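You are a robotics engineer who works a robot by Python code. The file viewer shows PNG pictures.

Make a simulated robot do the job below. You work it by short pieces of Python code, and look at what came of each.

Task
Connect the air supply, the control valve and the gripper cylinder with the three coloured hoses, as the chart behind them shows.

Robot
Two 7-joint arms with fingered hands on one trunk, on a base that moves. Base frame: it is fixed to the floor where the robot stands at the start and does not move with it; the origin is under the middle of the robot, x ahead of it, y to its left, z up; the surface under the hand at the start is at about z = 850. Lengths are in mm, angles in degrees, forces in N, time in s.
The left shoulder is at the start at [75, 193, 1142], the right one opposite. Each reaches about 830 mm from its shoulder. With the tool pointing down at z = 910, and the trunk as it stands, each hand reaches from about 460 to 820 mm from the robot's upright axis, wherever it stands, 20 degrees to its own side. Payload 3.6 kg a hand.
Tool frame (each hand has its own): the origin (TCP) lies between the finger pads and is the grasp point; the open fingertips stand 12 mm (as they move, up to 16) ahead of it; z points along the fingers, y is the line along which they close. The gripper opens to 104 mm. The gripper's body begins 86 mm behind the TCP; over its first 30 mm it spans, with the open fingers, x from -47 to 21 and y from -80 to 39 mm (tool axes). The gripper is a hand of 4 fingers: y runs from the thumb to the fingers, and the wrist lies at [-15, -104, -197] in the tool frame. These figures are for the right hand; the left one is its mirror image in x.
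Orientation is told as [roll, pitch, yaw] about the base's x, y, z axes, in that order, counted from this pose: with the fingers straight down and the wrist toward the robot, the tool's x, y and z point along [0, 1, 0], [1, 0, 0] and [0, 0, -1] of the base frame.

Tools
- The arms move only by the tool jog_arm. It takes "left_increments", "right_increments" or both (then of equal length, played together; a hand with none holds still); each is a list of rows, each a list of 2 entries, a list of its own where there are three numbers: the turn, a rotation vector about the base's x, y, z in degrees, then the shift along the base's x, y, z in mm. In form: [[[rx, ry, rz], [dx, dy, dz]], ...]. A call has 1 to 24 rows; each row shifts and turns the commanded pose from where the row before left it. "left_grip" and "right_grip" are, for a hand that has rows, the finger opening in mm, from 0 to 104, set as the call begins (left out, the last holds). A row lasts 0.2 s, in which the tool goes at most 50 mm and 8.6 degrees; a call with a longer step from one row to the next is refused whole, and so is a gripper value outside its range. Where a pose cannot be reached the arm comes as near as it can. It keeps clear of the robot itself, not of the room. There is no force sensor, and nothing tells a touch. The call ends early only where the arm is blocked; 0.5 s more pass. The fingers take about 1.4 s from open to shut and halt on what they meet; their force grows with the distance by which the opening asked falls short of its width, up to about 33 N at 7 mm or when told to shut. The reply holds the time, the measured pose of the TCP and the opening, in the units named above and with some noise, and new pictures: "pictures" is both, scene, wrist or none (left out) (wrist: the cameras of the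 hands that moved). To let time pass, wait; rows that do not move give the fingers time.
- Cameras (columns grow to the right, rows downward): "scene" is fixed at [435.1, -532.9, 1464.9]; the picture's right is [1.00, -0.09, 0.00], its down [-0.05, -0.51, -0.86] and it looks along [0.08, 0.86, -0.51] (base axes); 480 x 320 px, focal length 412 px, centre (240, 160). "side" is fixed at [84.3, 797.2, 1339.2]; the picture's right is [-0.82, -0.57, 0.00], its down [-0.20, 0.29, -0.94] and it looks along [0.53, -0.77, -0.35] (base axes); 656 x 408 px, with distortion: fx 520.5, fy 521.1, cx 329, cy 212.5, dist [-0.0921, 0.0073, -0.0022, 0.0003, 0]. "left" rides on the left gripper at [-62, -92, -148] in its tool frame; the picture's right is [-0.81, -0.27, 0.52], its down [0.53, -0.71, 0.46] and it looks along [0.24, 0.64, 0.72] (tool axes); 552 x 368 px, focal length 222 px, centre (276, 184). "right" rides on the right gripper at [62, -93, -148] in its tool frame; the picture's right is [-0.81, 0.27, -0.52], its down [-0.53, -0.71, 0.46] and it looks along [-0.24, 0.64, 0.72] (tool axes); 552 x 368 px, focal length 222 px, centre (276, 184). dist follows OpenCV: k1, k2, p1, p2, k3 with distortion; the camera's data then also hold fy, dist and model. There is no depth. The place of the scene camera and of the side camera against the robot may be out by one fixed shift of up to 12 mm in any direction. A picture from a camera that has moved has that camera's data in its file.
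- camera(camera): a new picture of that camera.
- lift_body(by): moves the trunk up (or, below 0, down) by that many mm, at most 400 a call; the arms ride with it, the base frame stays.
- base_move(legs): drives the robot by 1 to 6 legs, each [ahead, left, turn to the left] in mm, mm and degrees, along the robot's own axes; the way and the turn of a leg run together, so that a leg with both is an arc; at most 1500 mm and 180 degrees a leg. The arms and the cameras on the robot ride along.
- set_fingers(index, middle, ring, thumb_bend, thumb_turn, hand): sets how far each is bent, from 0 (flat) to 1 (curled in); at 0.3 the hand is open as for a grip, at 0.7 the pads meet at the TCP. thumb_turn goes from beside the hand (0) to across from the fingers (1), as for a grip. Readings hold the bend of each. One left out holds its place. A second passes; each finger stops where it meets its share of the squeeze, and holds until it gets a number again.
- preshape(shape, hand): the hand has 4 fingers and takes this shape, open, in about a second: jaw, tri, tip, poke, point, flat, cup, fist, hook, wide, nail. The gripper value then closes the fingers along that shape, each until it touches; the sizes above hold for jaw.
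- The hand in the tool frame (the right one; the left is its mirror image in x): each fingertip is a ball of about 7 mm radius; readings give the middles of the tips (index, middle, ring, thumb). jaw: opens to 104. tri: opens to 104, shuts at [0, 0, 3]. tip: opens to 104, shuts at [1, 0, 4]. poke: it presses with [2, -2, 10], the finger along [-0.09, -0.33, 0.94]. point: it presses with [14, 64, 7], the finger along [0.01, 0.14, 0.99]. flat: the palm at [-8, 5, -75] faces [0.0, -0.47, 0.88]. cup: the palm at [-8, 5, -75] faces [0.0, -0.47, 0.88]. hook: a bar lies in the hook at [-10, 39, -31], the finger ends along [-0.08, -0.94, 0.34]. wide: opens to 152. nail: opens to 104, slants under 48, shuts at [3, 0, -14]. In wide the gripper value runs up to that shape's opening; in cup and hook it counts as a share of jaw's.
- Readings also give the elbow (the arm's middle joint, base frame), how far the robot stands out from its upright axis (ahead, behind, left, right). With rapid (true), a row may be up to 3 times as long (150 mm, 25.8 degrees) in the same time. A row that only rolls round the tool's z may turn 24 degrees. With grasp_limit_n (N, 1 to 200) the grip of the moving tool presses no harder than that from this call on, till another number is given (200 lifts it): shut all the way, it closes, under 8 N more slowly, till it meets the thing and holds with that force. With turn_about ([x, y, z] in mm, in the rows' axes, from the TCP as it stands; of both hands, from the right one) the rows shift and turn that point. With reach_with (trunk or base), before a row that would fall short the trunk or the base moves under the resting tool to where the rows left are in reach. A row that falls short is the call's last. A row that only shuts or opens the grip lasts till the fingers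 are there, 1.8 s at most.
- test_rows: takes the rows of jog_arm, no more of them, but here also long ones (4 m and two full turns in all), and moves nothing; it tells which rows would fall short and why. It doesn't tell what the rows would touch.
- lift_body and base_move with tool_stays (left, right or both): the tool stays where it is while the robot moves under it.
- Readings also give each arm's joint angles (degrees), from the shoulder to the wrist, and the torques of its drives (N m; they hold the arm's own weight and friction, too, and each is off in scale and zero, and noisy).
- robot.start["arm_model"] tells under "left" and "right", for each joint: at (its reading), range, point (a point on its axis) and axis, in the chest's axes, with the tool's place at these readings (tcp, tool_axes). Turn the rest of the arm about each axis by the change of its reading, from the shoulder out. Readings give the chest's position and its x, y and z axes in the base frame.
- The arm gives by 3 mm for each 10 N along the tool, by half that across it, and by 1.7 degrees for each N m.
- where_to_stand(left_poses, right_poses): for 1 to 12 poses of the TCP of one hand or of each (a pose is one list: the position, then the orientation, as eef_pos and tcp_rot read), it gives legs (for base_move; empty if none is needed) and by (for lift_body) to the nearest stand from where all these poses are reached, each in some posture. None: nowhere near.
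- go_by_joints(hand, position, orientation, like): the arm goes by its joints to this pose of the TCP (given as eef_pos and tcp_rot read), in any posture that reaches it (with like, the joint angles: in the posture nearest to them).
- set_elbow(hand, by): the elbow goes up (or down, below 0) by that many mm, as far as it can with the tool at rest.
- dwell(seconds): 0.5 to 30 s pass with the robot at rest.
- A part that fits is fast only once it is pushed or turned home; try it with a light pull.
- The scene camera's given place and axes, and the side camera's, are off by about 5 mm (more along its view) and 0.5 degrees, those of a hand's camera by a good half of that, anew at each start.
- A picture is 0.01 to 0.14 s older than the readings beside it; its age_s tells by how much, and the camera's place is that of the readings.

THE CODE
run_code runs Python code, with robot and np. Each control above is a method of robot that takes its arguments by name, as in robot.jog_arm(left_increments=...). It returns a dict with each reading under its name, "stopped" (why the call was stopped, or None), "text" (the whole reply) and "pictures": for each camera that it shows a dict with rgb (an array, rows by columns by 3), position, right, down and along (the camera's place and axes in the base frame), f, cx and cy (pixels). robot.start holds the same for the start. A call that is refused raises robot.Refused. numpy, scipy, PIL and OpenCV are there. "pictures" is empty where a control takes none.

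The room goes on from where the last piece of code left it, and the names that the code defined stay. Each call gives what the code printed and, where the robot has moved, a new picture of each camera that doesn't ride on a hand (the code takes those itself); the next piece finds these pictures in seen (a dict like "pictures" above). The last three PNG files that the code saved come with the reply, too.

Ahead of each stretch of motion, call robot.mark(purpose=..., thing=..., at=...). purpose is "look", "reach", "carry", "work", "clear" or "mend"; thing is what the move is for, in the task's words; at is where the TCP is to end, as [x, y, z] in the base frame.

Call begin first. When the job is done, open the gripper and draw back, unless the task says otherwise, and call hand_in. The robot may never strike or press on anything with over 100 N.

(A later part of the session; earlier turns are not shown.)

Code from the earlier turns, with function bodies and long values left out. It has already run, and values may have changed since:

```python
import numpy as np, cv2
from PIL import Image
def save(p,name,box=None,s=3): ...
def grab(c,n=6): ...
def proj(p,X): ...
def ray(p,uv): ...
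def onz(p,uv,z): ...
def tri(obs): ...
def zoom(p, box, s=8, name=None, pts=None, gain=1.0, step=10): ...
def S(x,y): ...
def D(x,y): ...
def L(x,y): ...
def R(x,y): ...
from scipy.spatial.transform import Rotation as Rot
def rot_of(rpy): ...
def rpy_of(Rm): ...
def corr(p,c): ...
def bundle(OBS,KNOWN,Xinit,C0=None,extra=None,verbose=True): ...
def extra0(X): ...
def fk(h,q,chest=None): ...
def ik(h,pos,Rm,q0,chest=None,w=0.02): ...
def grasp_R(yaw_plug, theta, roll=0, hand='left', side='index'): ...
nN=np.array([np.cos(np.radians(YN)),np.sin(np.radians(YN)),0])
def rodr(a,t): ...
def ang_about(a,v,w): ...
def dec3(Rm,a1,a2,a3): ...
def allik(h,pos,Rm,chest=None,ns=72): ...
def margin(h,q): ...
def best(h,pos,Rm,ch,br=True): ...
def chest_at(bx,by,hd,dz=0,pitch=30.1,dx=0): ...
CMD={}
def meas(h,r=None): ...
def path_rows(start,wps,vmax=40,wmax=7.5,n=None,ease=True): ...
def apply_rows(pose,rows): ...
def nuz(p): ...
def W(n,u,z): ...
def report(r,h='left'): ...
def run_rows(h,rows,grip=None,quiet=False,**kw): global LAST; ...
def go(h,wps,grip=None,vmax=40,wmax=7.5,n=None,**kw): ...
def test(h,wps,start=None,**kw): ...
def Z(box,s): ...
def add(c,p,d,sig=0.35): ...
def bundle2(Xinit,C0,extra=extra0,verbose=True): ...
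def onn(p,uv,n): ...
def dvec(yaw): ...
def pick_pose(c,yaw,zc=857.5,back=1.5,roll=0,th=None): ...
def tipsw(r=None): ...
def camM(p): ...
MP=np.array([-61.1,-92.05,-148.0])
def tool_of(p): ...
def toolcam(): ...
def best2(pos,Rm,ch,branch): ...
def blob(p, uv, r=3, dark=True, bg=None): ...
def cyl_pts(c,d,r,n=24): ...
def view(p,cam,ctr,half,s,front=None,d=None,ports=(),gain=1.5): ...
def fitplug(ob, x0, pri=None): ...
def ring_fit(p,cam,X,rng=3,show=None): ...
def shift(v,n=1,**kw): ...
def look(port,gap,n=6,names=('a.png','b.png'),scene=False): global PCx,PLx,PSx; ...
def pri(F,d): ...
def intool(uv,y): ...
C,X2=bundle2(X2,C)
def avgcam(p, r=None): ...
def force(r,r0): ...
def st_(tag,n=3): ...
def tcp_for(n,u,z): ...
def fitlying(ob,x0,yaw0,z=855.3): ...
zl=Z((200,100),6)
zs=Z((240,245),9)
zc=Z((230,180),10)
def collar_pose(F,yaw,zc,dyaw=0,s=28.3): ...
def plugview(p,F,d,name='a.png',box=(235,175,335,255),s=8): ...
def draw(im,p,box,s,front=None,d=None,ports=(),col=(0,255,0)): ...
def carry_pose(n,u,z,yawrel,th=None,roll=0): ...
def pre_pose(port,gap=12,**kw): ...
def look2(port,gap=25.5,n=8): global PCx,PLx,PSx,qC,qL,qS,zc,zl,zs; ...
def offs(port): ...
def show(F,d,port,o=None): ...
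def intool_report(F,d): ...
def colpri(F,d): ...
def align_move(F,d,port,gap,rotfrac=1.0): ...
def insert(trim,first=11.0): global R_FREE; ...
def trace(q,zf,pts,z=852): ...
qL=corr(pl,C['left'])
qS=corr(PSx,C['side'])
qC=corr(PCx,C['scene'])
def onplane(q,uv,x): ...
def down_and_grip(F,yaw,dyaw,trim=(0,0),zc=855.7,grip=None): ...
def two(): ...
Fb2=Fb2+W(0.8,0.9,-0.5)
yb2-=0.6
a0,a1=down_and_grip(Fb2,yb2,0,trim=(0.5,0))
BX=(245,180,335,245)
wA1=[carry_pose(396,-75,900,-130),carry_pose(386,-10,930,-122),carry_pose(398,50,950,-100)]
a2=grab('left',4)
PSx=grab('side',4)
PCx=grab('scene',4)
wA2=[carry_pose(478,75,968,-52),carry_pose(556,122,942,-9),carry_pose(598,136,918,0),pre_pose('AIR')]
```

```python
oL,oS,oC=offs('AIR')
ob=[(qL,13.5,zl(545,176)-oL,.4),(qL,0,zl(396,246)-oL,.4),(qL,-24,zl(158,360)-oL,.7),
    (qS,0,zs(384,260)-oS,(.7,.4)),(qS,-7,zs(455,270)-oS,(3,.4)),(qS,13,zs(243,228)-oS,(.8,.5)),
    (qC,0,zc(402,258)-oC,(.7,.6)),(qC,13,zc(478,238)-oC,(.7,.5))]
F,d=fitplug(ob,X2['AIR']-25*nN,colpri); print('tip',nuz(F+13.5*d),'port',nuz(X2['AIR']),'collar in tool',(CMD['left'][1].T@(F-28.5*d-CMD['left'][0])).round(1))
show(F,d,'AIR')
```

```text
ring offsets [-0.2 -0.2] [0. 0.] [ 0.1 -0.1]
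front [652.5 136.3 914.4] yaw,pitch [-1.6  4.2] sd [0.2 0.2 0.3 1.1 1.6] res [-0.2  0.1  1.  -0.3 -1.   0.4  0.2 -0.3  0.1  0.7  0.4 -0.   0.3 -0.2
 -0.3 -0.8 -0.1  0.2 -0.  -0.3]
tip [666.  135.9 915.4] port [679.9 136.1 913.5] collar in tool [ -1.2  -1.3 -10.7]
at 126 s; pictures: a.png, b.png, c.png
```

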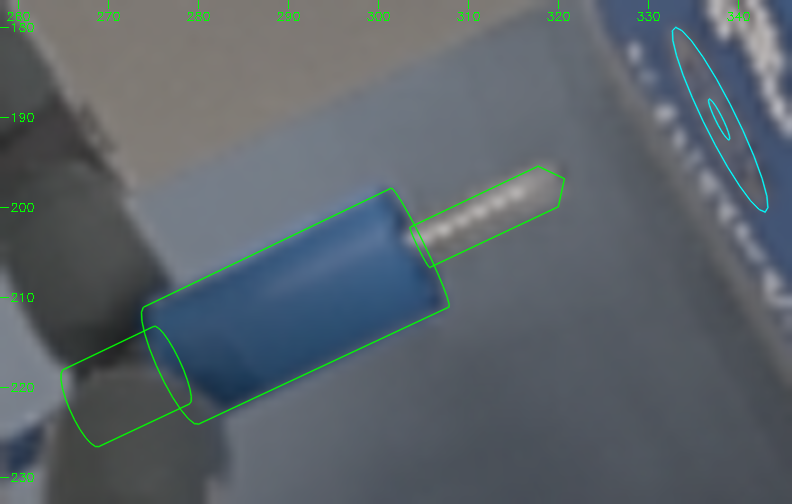

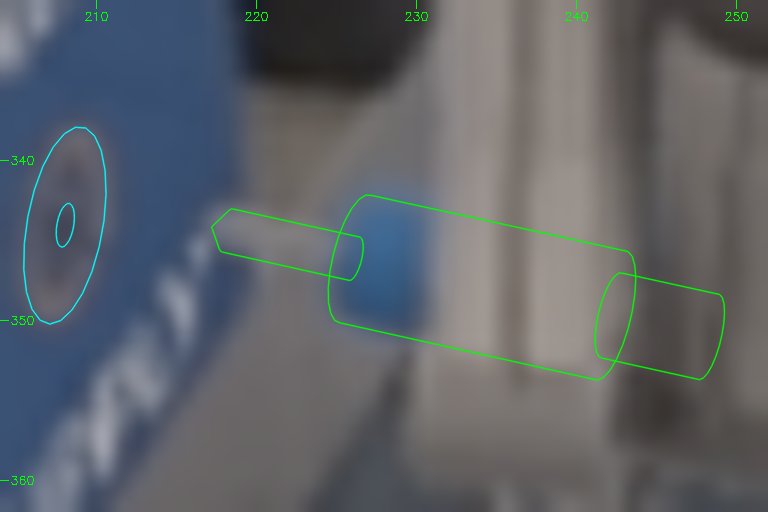

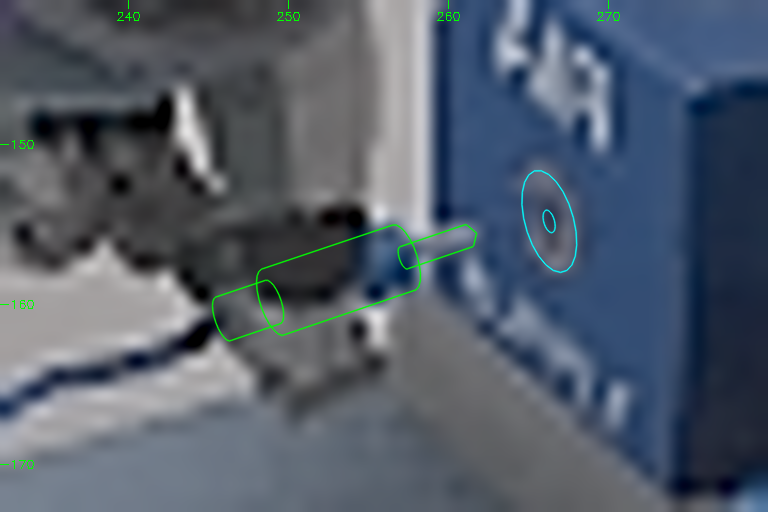

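```python
robot.mark(purpose='work',thing='blue hose plug into port AIR',at=W(654,138,902).tolist())
pa,Ra=align_move(F,d,X2['AIR'],4.5)
r=go('left',[(pa+W(0,0,0.4),Ra)],n=3); R_FREE=r
look2('AIR',18)
```

```text
t 127.4 stop None nuz [631.8 138.5 902.2] err(nuz) [-1.8  1.  -1. ] roterr [0.  0.1 0. ] gap 1.9
  q [-38.6, 113.3, 16.7, 33.3, 102.1, -58.9, 92.7] elbow [ 337.   -74.4 1166.7] tips [[-4.6, 5.8, -13.7], [9.3, -1.7, -58.7], [25.5, -3.2, -66.1], [-2.6, -11.5, -14.7]] bend [0.76, 1.0, 1.0, 0.5, 1.0]
pose cam [633.7 137.8 903.2] reply [631.8 138.5 902.2] cmd [633.7 137.5 903.2]
at 127 s; pictures: scene, side, a.png, b.png, c.png
```

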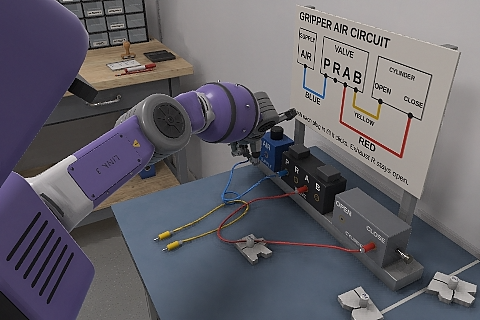

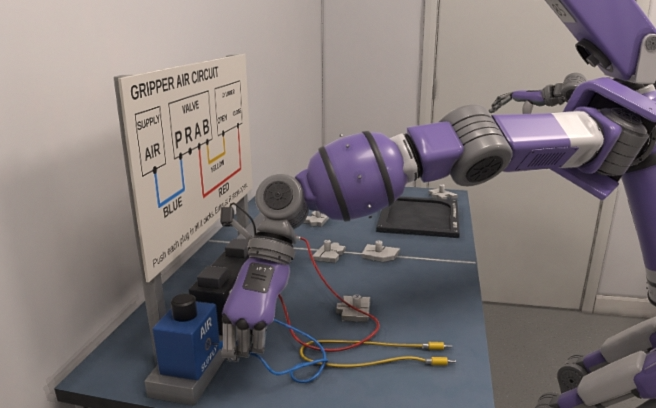

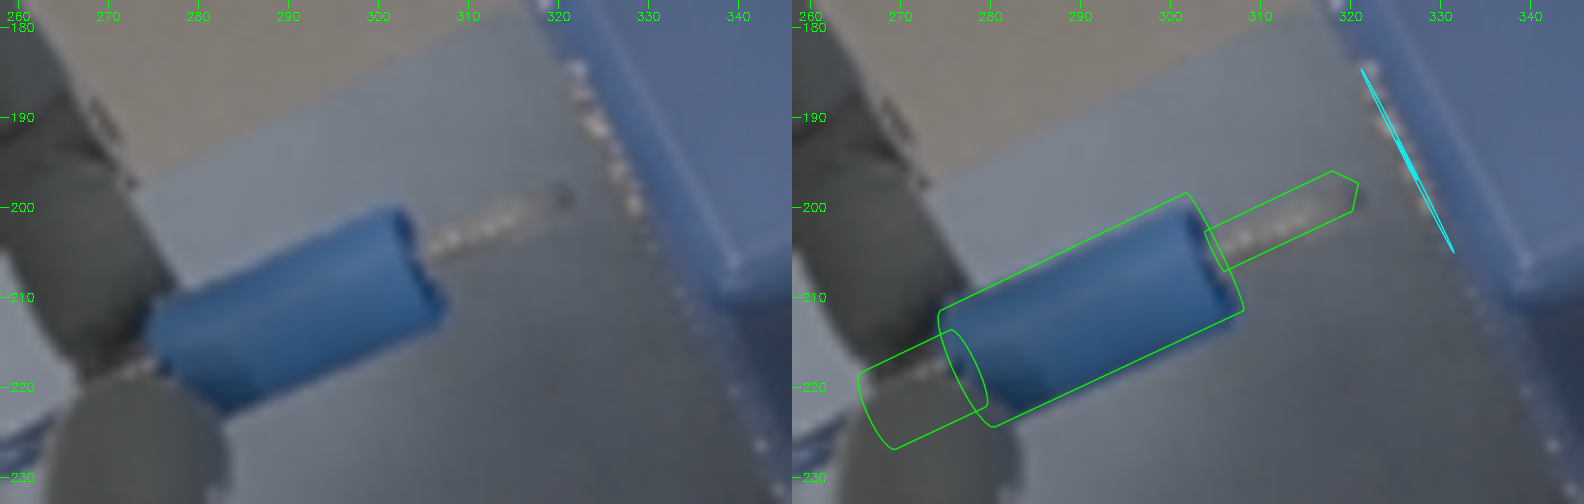

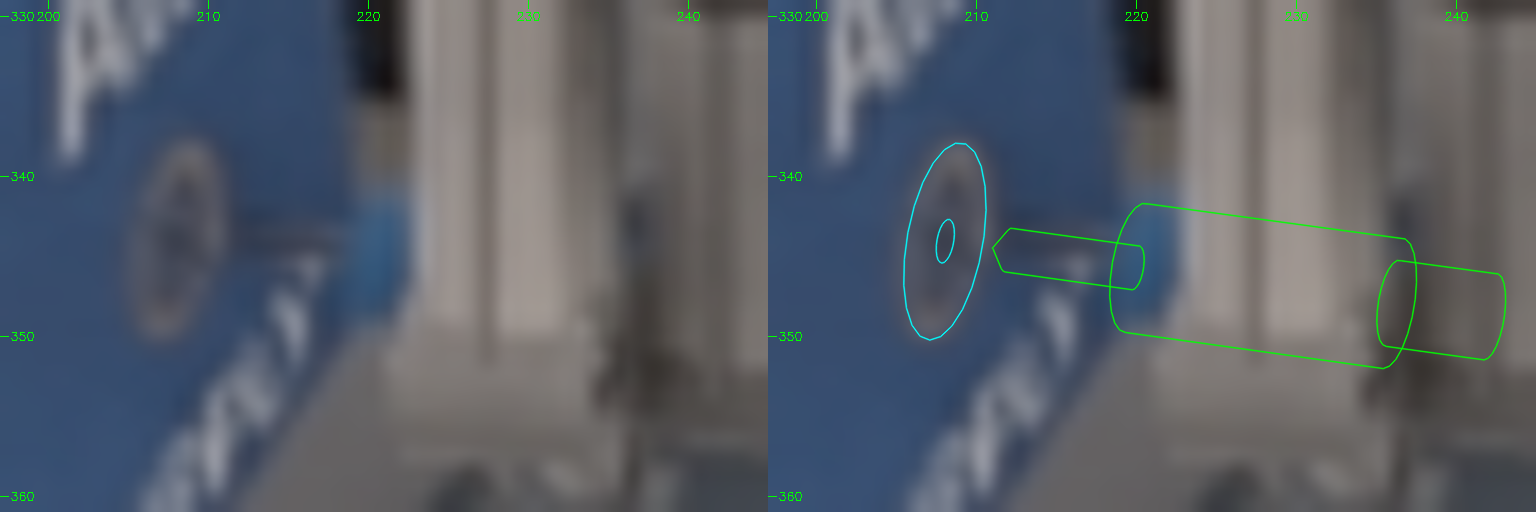

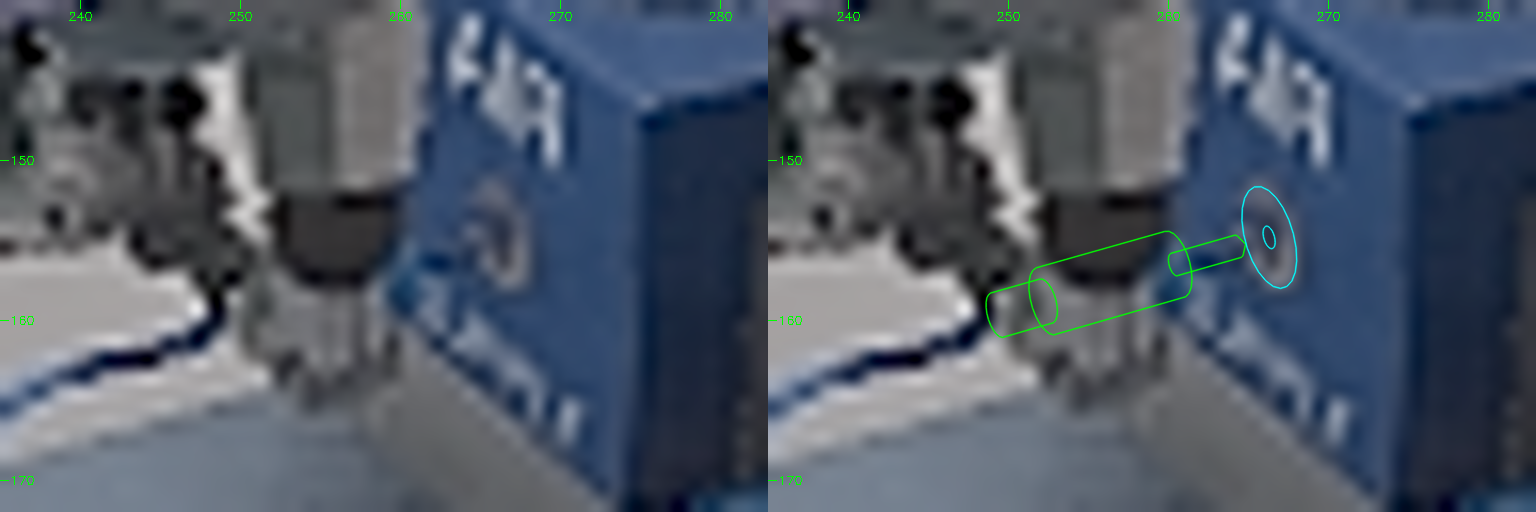

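```python
oL=np.array([-0.3,0.]); oS=np.zeros(2); oC=np.array([0.1,-0.1])
ob=[(qL,13.5,zl(574,197)-oL,.5),(qL,0,zl(424,260)-oL,.4),(qL,-24,zl(180,362)-oL,.7),
    (qS,0,zs(368,258)-oS,(.7,.4)),(qS,11,zs(245,240)-oS,(1.5,.5)),
    (qC,5,zc(432,258)-oC,(2,.6))]
F,d=fitplug(ob,X2['AIR']-18*nN,colpri); print('tip',nuz(F+13.5*d),'port',nuz(X2['AIR']))
show(F,d,'AIR')
pc,Rc=CMD['left']
test('left',[(pc+W(25,-4,0),Rc)],vmax=6)
```

```text
front [662.2 135.  913.7] yaw,pitch [-2.5 -0.6] sd [0.2 0.3 0.4 1.2 1.8] res [-0.1 -0.   0.6 -0.3 -0.9  0.5  0.1 -0.   0.4 -0.   0.2 -0.  -0.1 -0.
  0.4  0.3]
tip [675.7 134.4 913.6] port [679.9 136.1 913.5]
6 rows: left hand would fall short: row 4, 6 (row 4: the arm is stretched; short by 3.0 mm and 0.0 degrees; the last pose is in reach with the trunk moved by -100.0 mm; with reach_with the robot looks for a place from which the rows are in reach)
left fingertips at the last pose, as now bent (base frame): [[551.0, 389.0, 917.0], [538.0, 373.0, 959.0], [523.0, 364.0, 965.0], [557.0, 373.0, 918.0]]
at 127 s; pictures: scene, side, a.png, b.png, c.png
```

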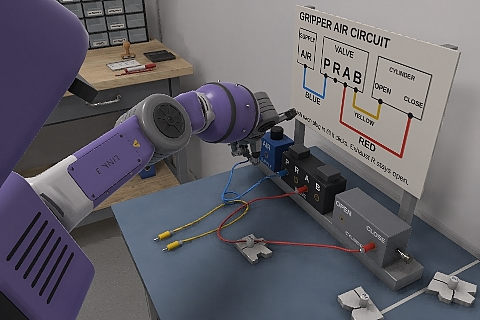

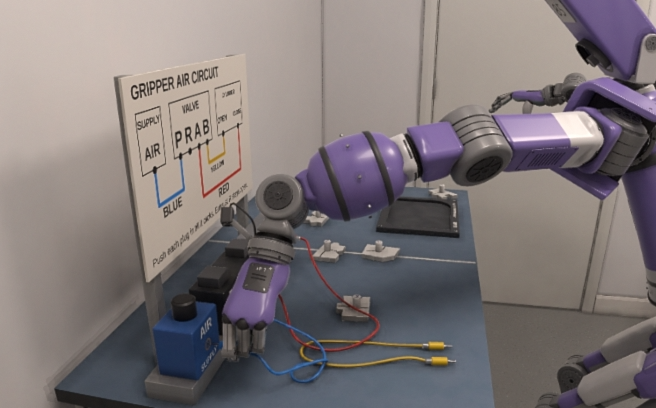

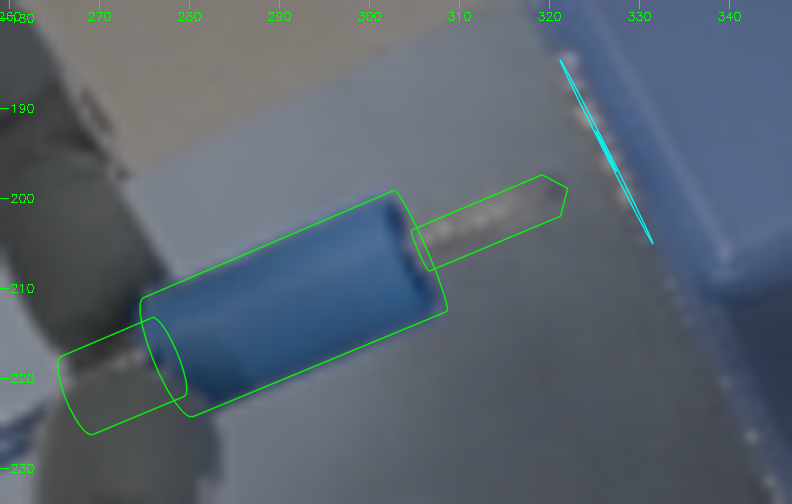

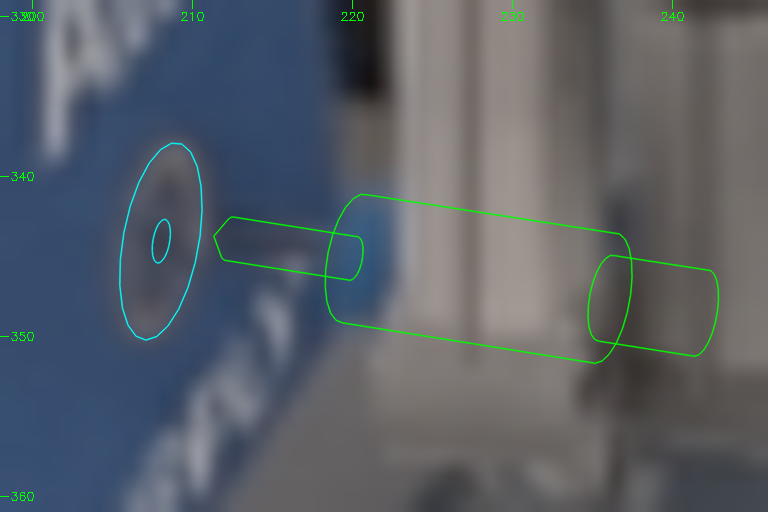

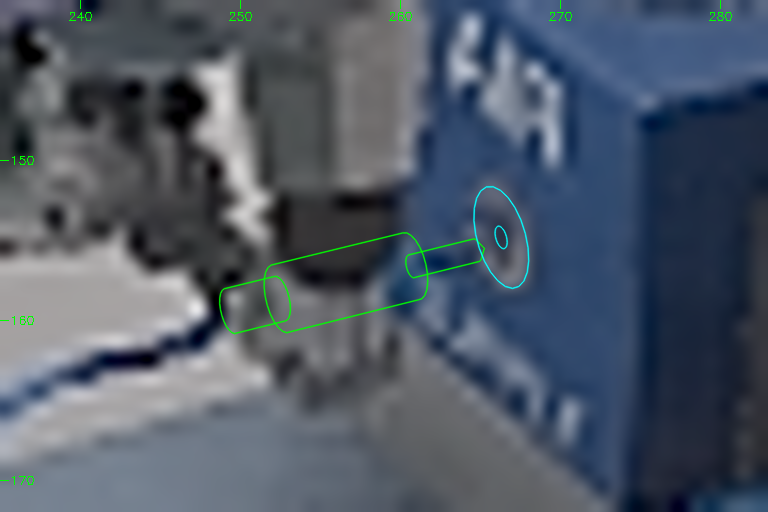

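```python
def rolled(pose,port,deg):
    dR=Rot.from_rotvec(nN*np.radians(deg)).as_matrix(); return port+dR@(pose[0]-port),dR@pose[1]
base_=align_move(F,d,X2['AIR'],4.5)
for dg in (12,16,20):
    t_=rolled(base_,X2['AIR'],dg); print(dg); test('left',[t_,(t_[0]+W(14,0,0),t_[1]),(t_[0]+W(30,-4,0),t_[1])],vmax=8)
    tc=t_[0]+W(24,0,0); print('camera',nuz(tc+t_[1]@MP),'wrist',nuz(tc+t_[1]@np.array([15,-104,-197])))
```

```text
12
7 rows: every row is in reach
left fingertips at the last pose, as now bent (base frame): [[556.0, 390.0, 918.0], [546.0, 366.0, 957.0], [532.0, 355.0, 961.0], [562.0, 374.0, 915.0]]
camera [ 702.6   20.1 1036.6] wrist [ 621.2   -5.  1069.4]
16
8 rows: every row is in reach
left fingertips at the last pose, as now bent (base frame): [[556.0, 389.0, 918.0], [547.0, 363.0, 956.0], [533.0, 352.0, 960.0], [562.0, 374.0, 914.0]]
camera [ 702.6   11.8 1028.2] wrist [ 621.2  -15.6 1059.2]
20
8 rows: every row is in reach
left fingertips at the last pose, as now bent (base frame): [[556.0, 389.0, 919.0], [548.0, 360.0, 955.0], [534.0, 349.0, 959.0], [562.0, 374.0, 914.0]]
camera [ 702.6    4.1 1019.2] wrist [ 621.2  -25.3 1048.2]
at 127 s; pictures: scene, side
```

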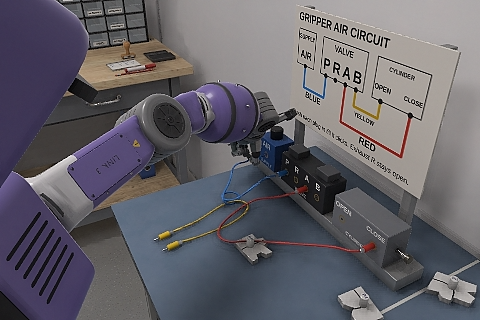

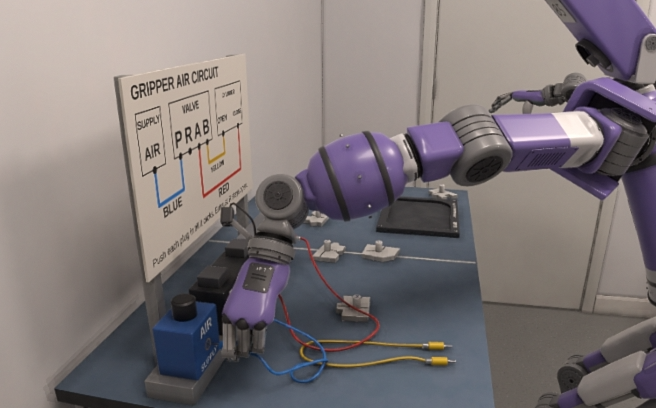

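```python
r=go('left',[rolled(base_,X2['AIR'],16)],n=4); R_FREE=r
look2('AIR',18)
```

```text
t 128.6 stop None nuz [632.9 140.7 902.6] err(nuz) [-0.5  0.3 -0.9] roterr [ 0.2 -0.2 -0.2] gap 1.9
  q [-35.3, 117.9, 4.6, 46.2, 86.0, -59.0, 117.8] elbow [ 343.1  -89.4 1180. ] tips [[-4.6, 5.8, -13.7], [9.3, -1.7, -58.7], [25.5, -3.2, -66.1], [-2.6, -11.5, -14.7]] bend [0.76, 1.0, 1.0, 0.5, 1.0]
pose cam [634. 140. 903.] reply [632.9 140.7 902.6] cmd [633.4 140.3 903.5]
at 129 s; pictures: scene, side, a.png, b.png, c.png
```

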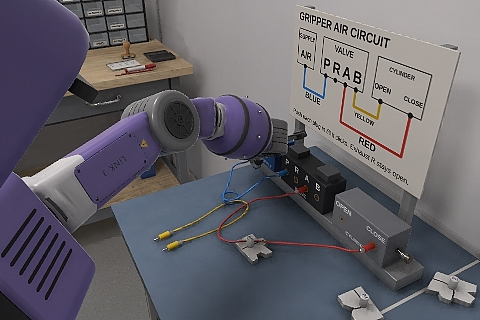

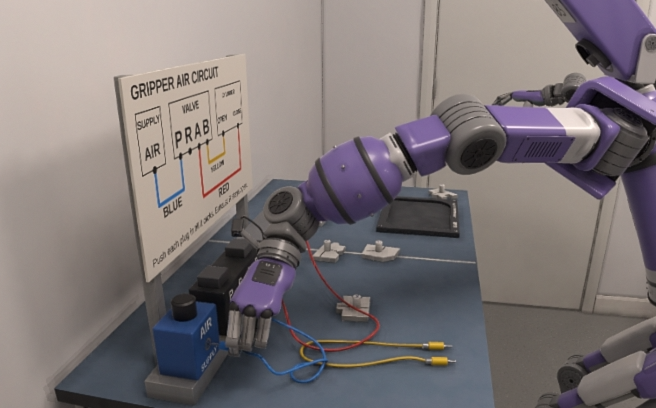

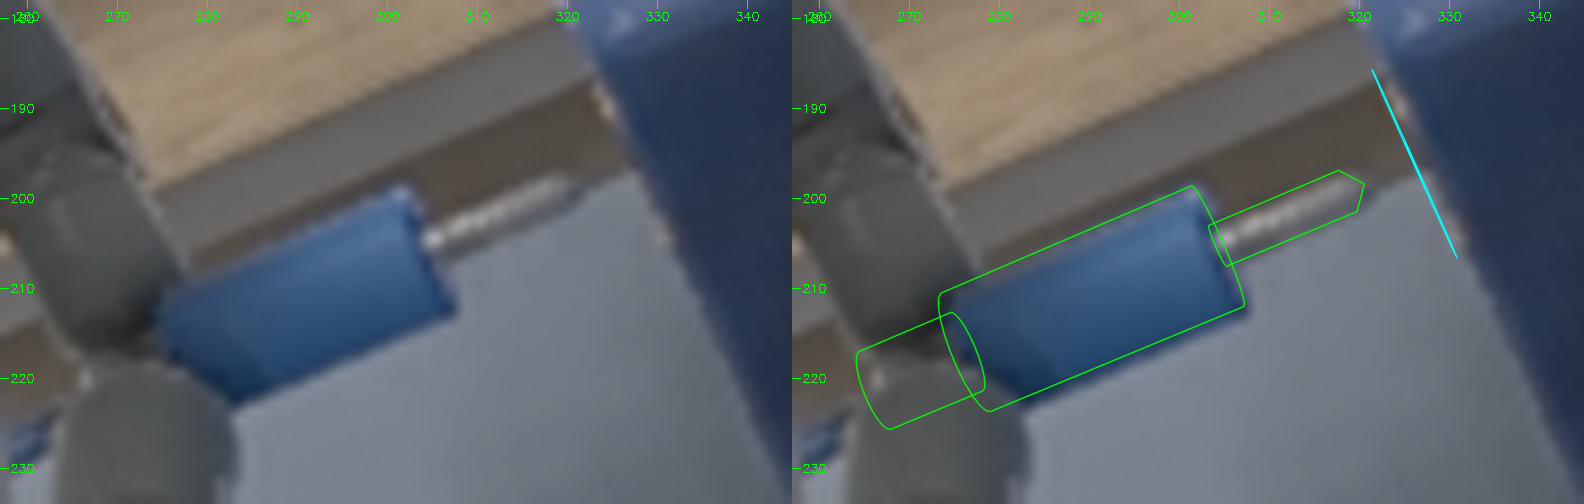

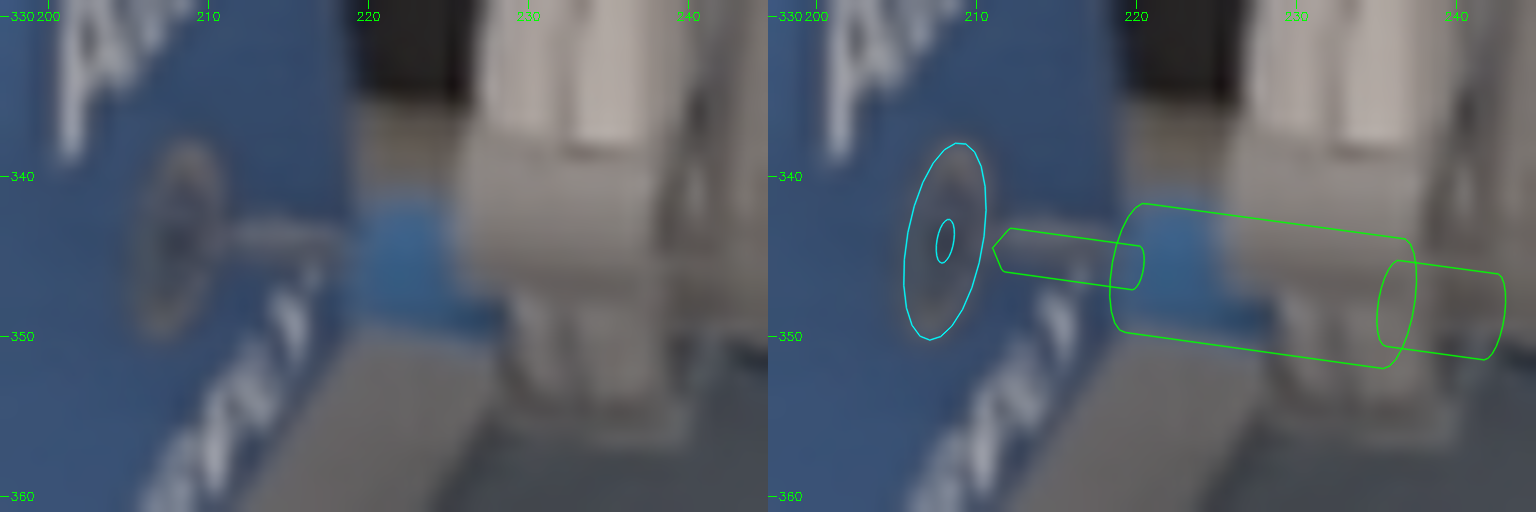

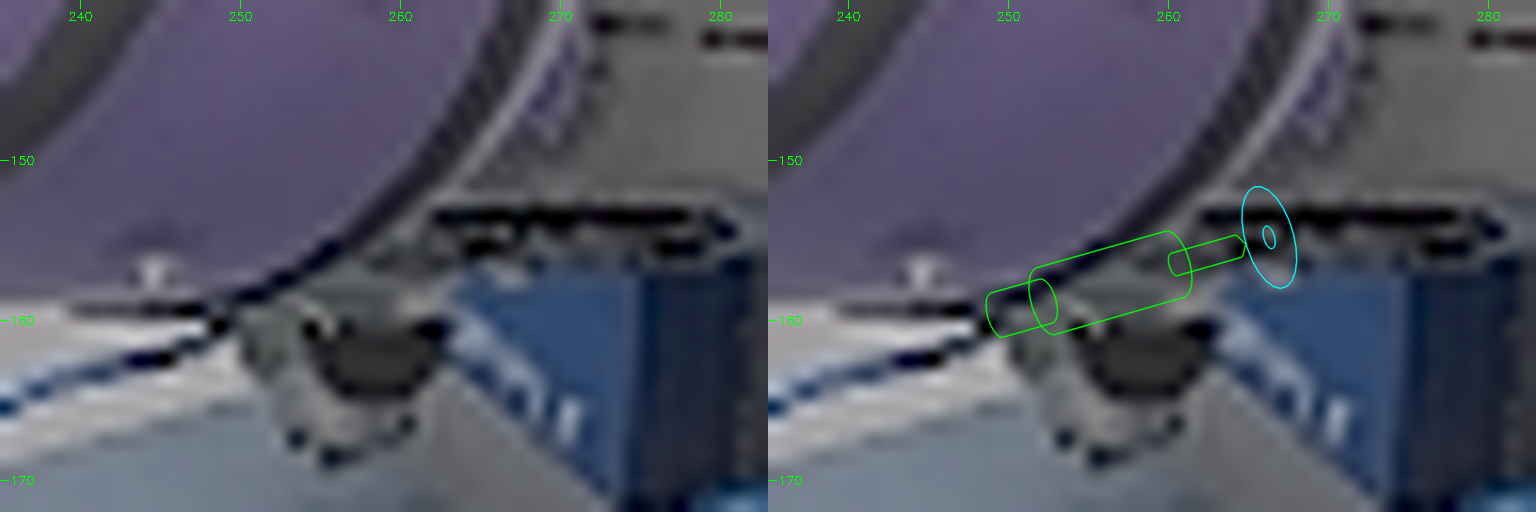

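```python
f,ims=insert((0.2,-0.2))
look2('AIR',7.5)
```

```text
in F [ 5.4  3.6 -2.6] reply [642.3 140.8 903. ] cam [644.1 141.5 903.4] cmd [644.4 140.5 903.3] [-3.9, 5.6, -13.3] [-2.5, -10.8, -14.3] 1.5
pose cam [644.1 141.5 903.4] reply [642.3 140.8 903. ] cmd [644.4 140.5 903.3]
at 130 s; pictures: scene, side, a.png, b.png, c.png
```

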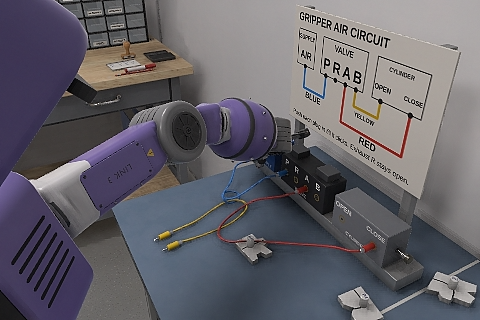

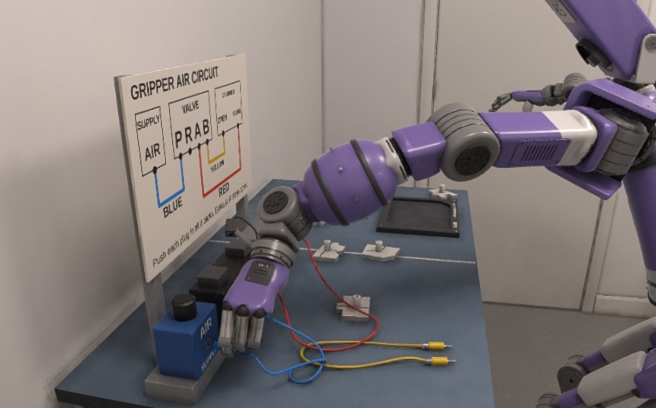

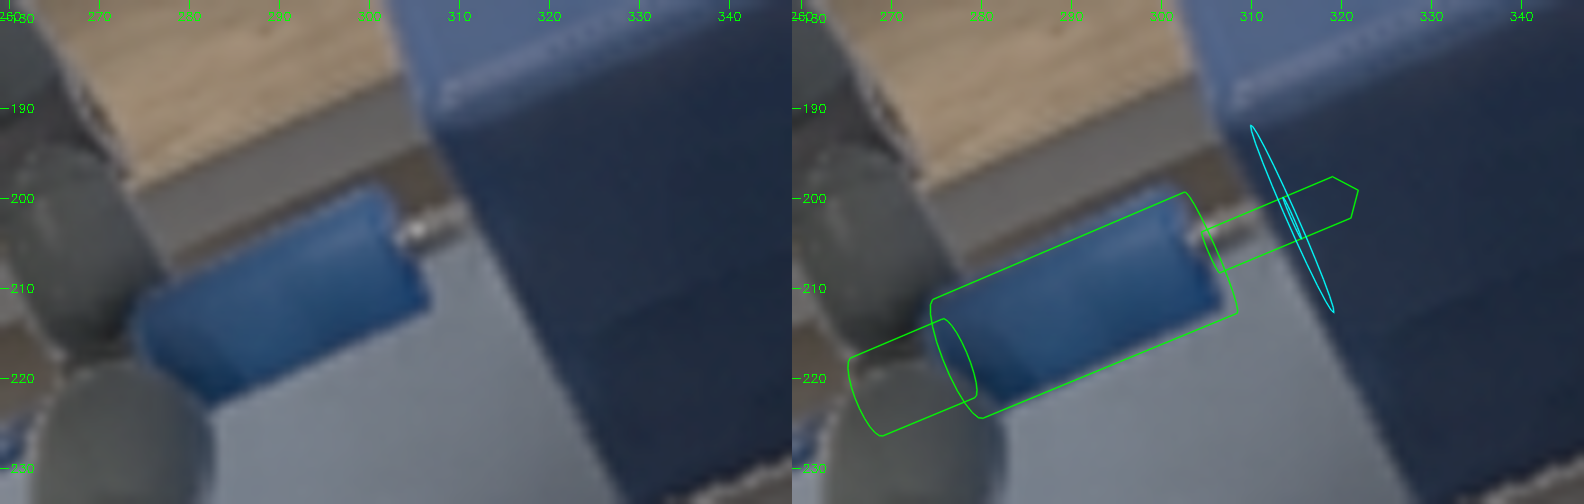

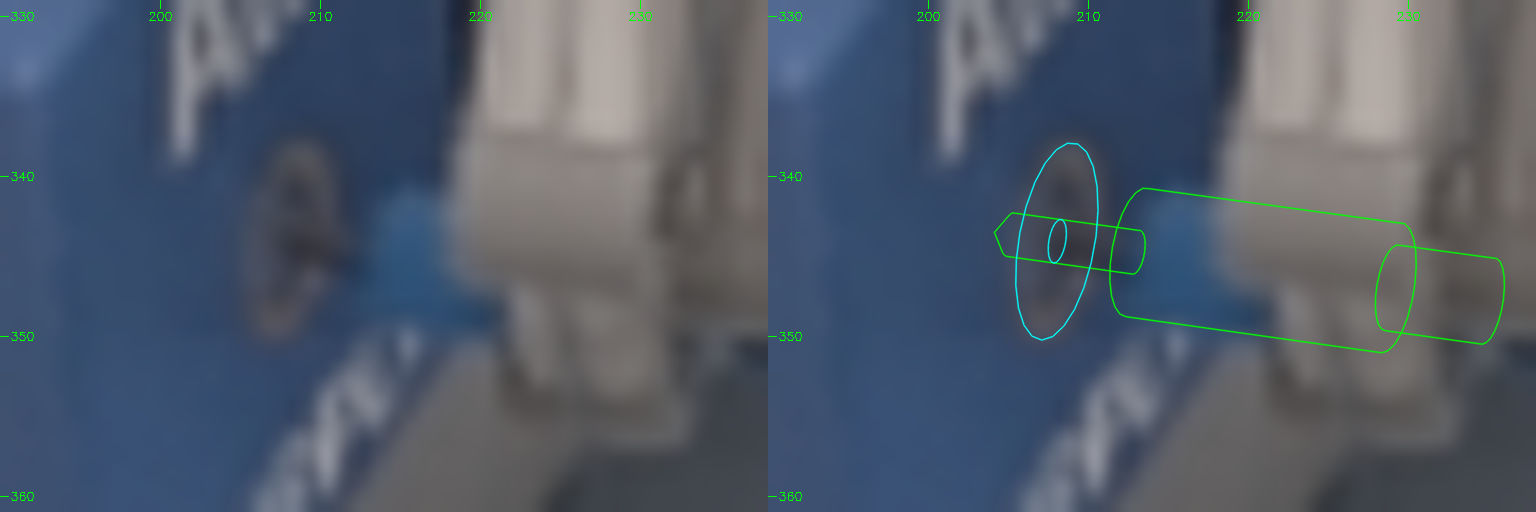

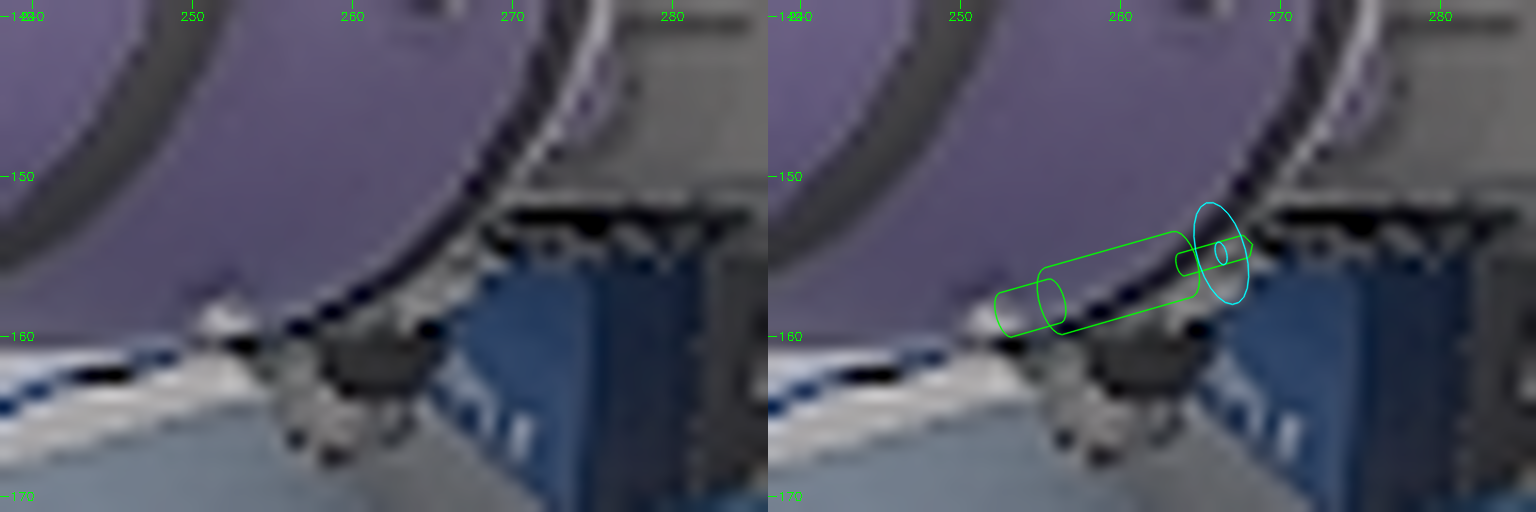

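```python
r=shift([[4,-1.3,0],[4,-1.5,0],[3,-1.1,0],[1.5,-0.6,0]],quiet=True); p=st_('home')
look2('AIR',0)
```

```text
home F [12.4  3.4 -4.6] reply [652.8 140.3 903.5] cam [653.5 140.4 903.3] cmd [656.9 136.  903.3] [-3.9, 5.6, -13.3] [-2.8, -9.7, -15.2] 1.2
pose cam [653.5 140.4 903.3] reply [652.8 140.3 903.5] cmd [656.9 136.  903.3]
at 131 s; pictures: scene, side, a.png, b.png, c.png
```

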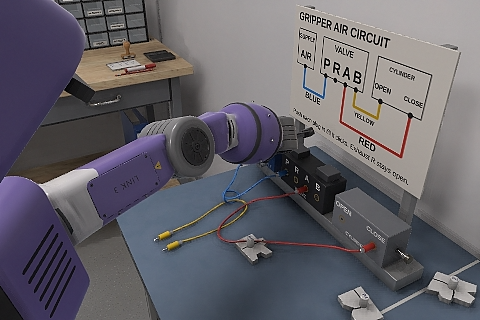

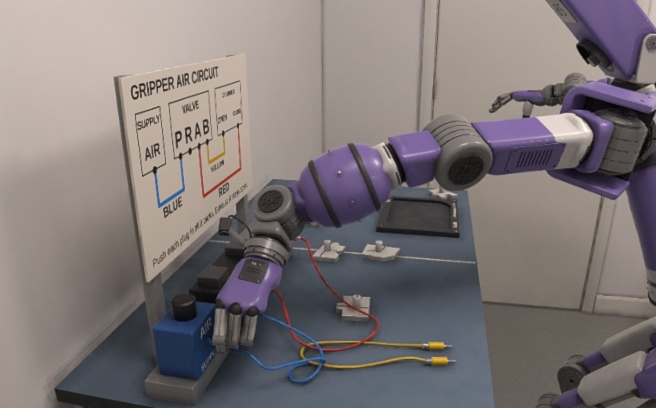

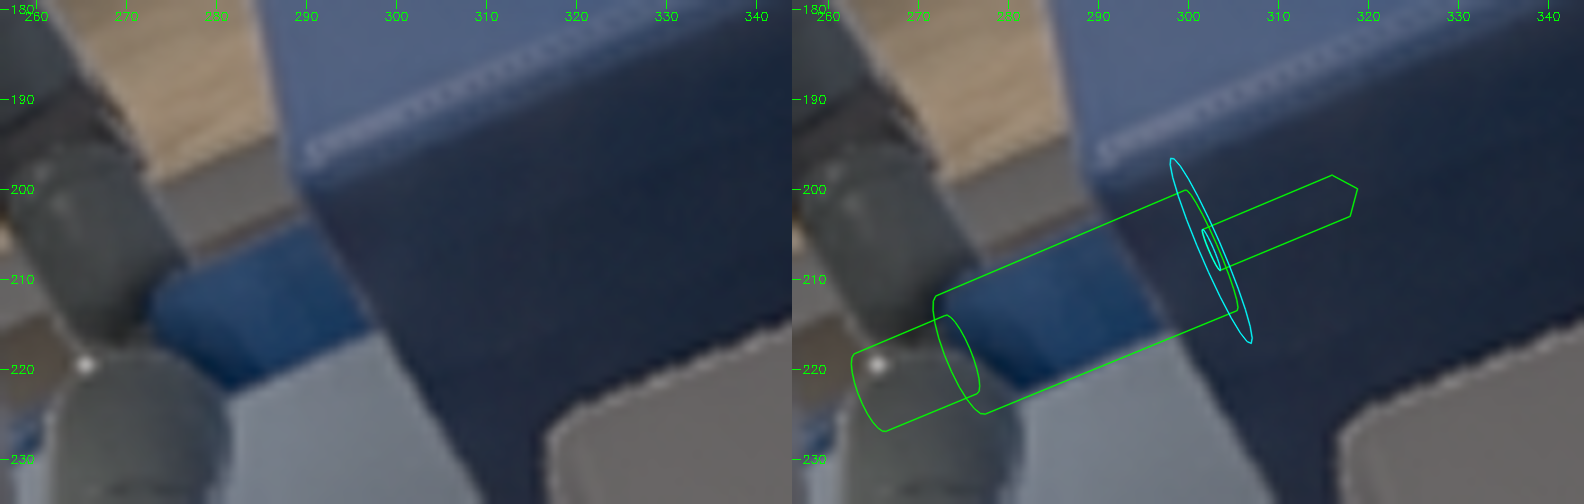

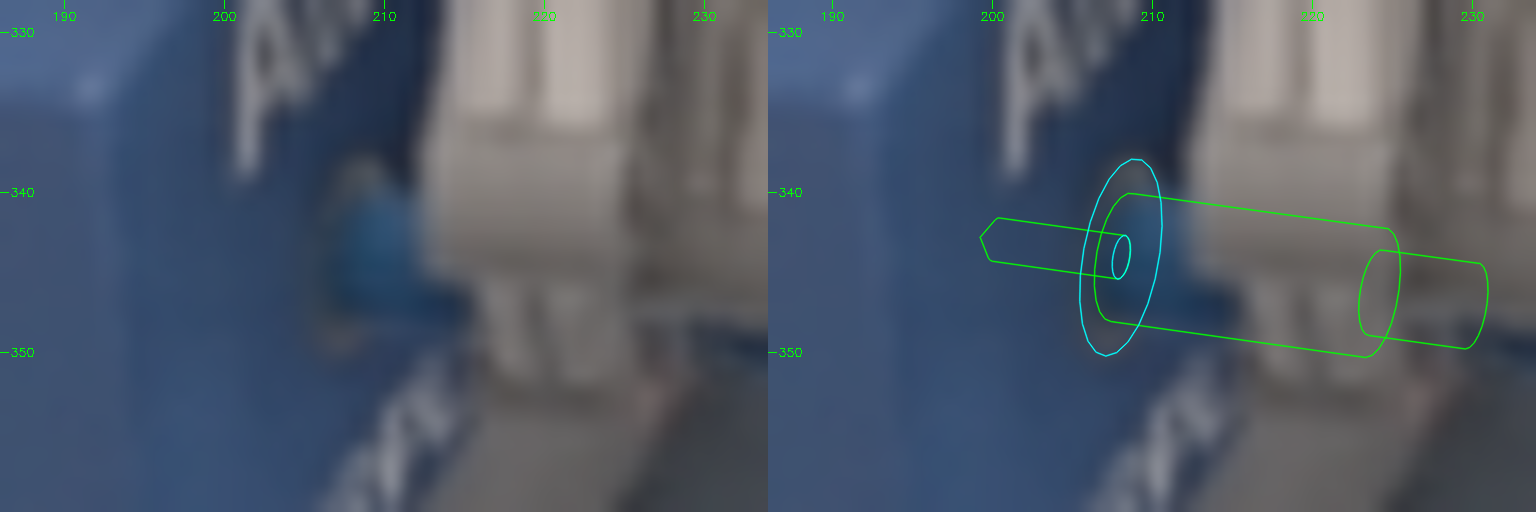

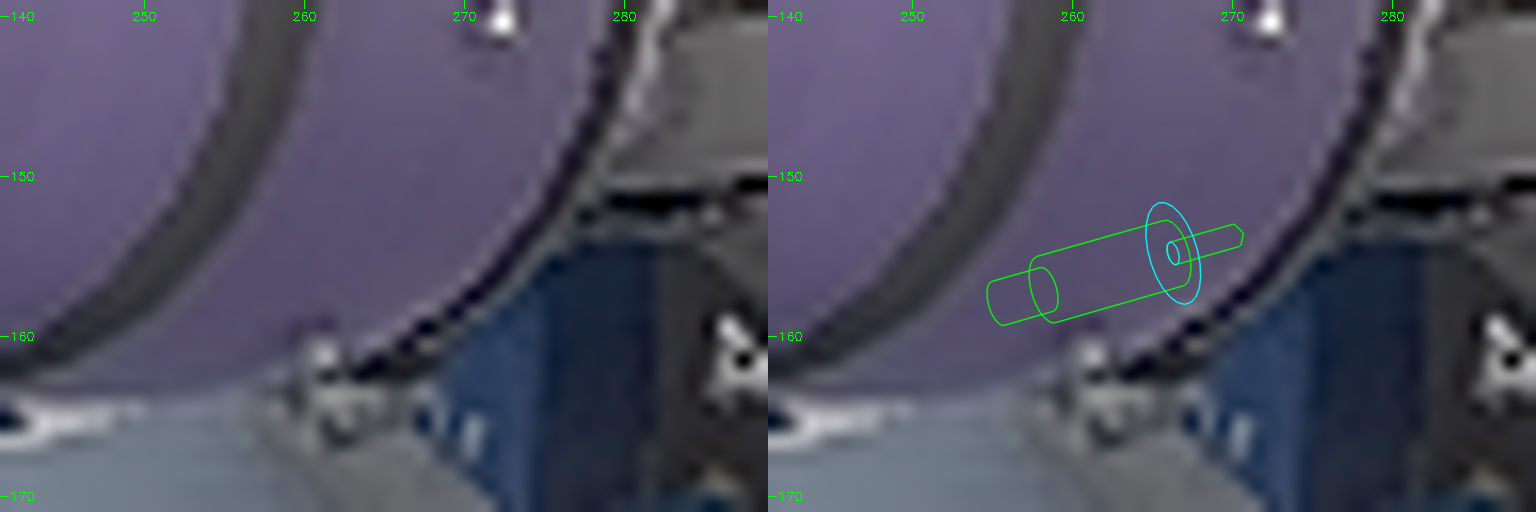

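```python
robot.mark(purpose='work',thing='blue hose plug in port AIR: light pull check',at=W(647,141,903).tolist())
r=shift([[-3.5,2.2,0],[-3.5,1.7,0],[-2.5,0.9,0]],quiet=True); p=st_('pull')
look2('AIR',0); two()
zoom(PSx,(250,290,470,395),6,'b.png',gain=1.3); zoom(PCx,(145,160,300,275),8,'c.png',gain=1.3)
```

```text
pull F [-5.5  3.2 -3.3] reply [650.2 139.  902.8] cam [651.3 138.3 902.9] cmd [647.4 140.8 903.3] [-3.9, 5.6, -13.3] [-4.2, -11.0, -15.6] 0.6
pose cam [651.3 138.3 902.9] reply [650.2 139.  902.8] cmd [647.4 140.8 903.3]
at 132 s; pictures: scene, side, a.png, b.png, c.png
```

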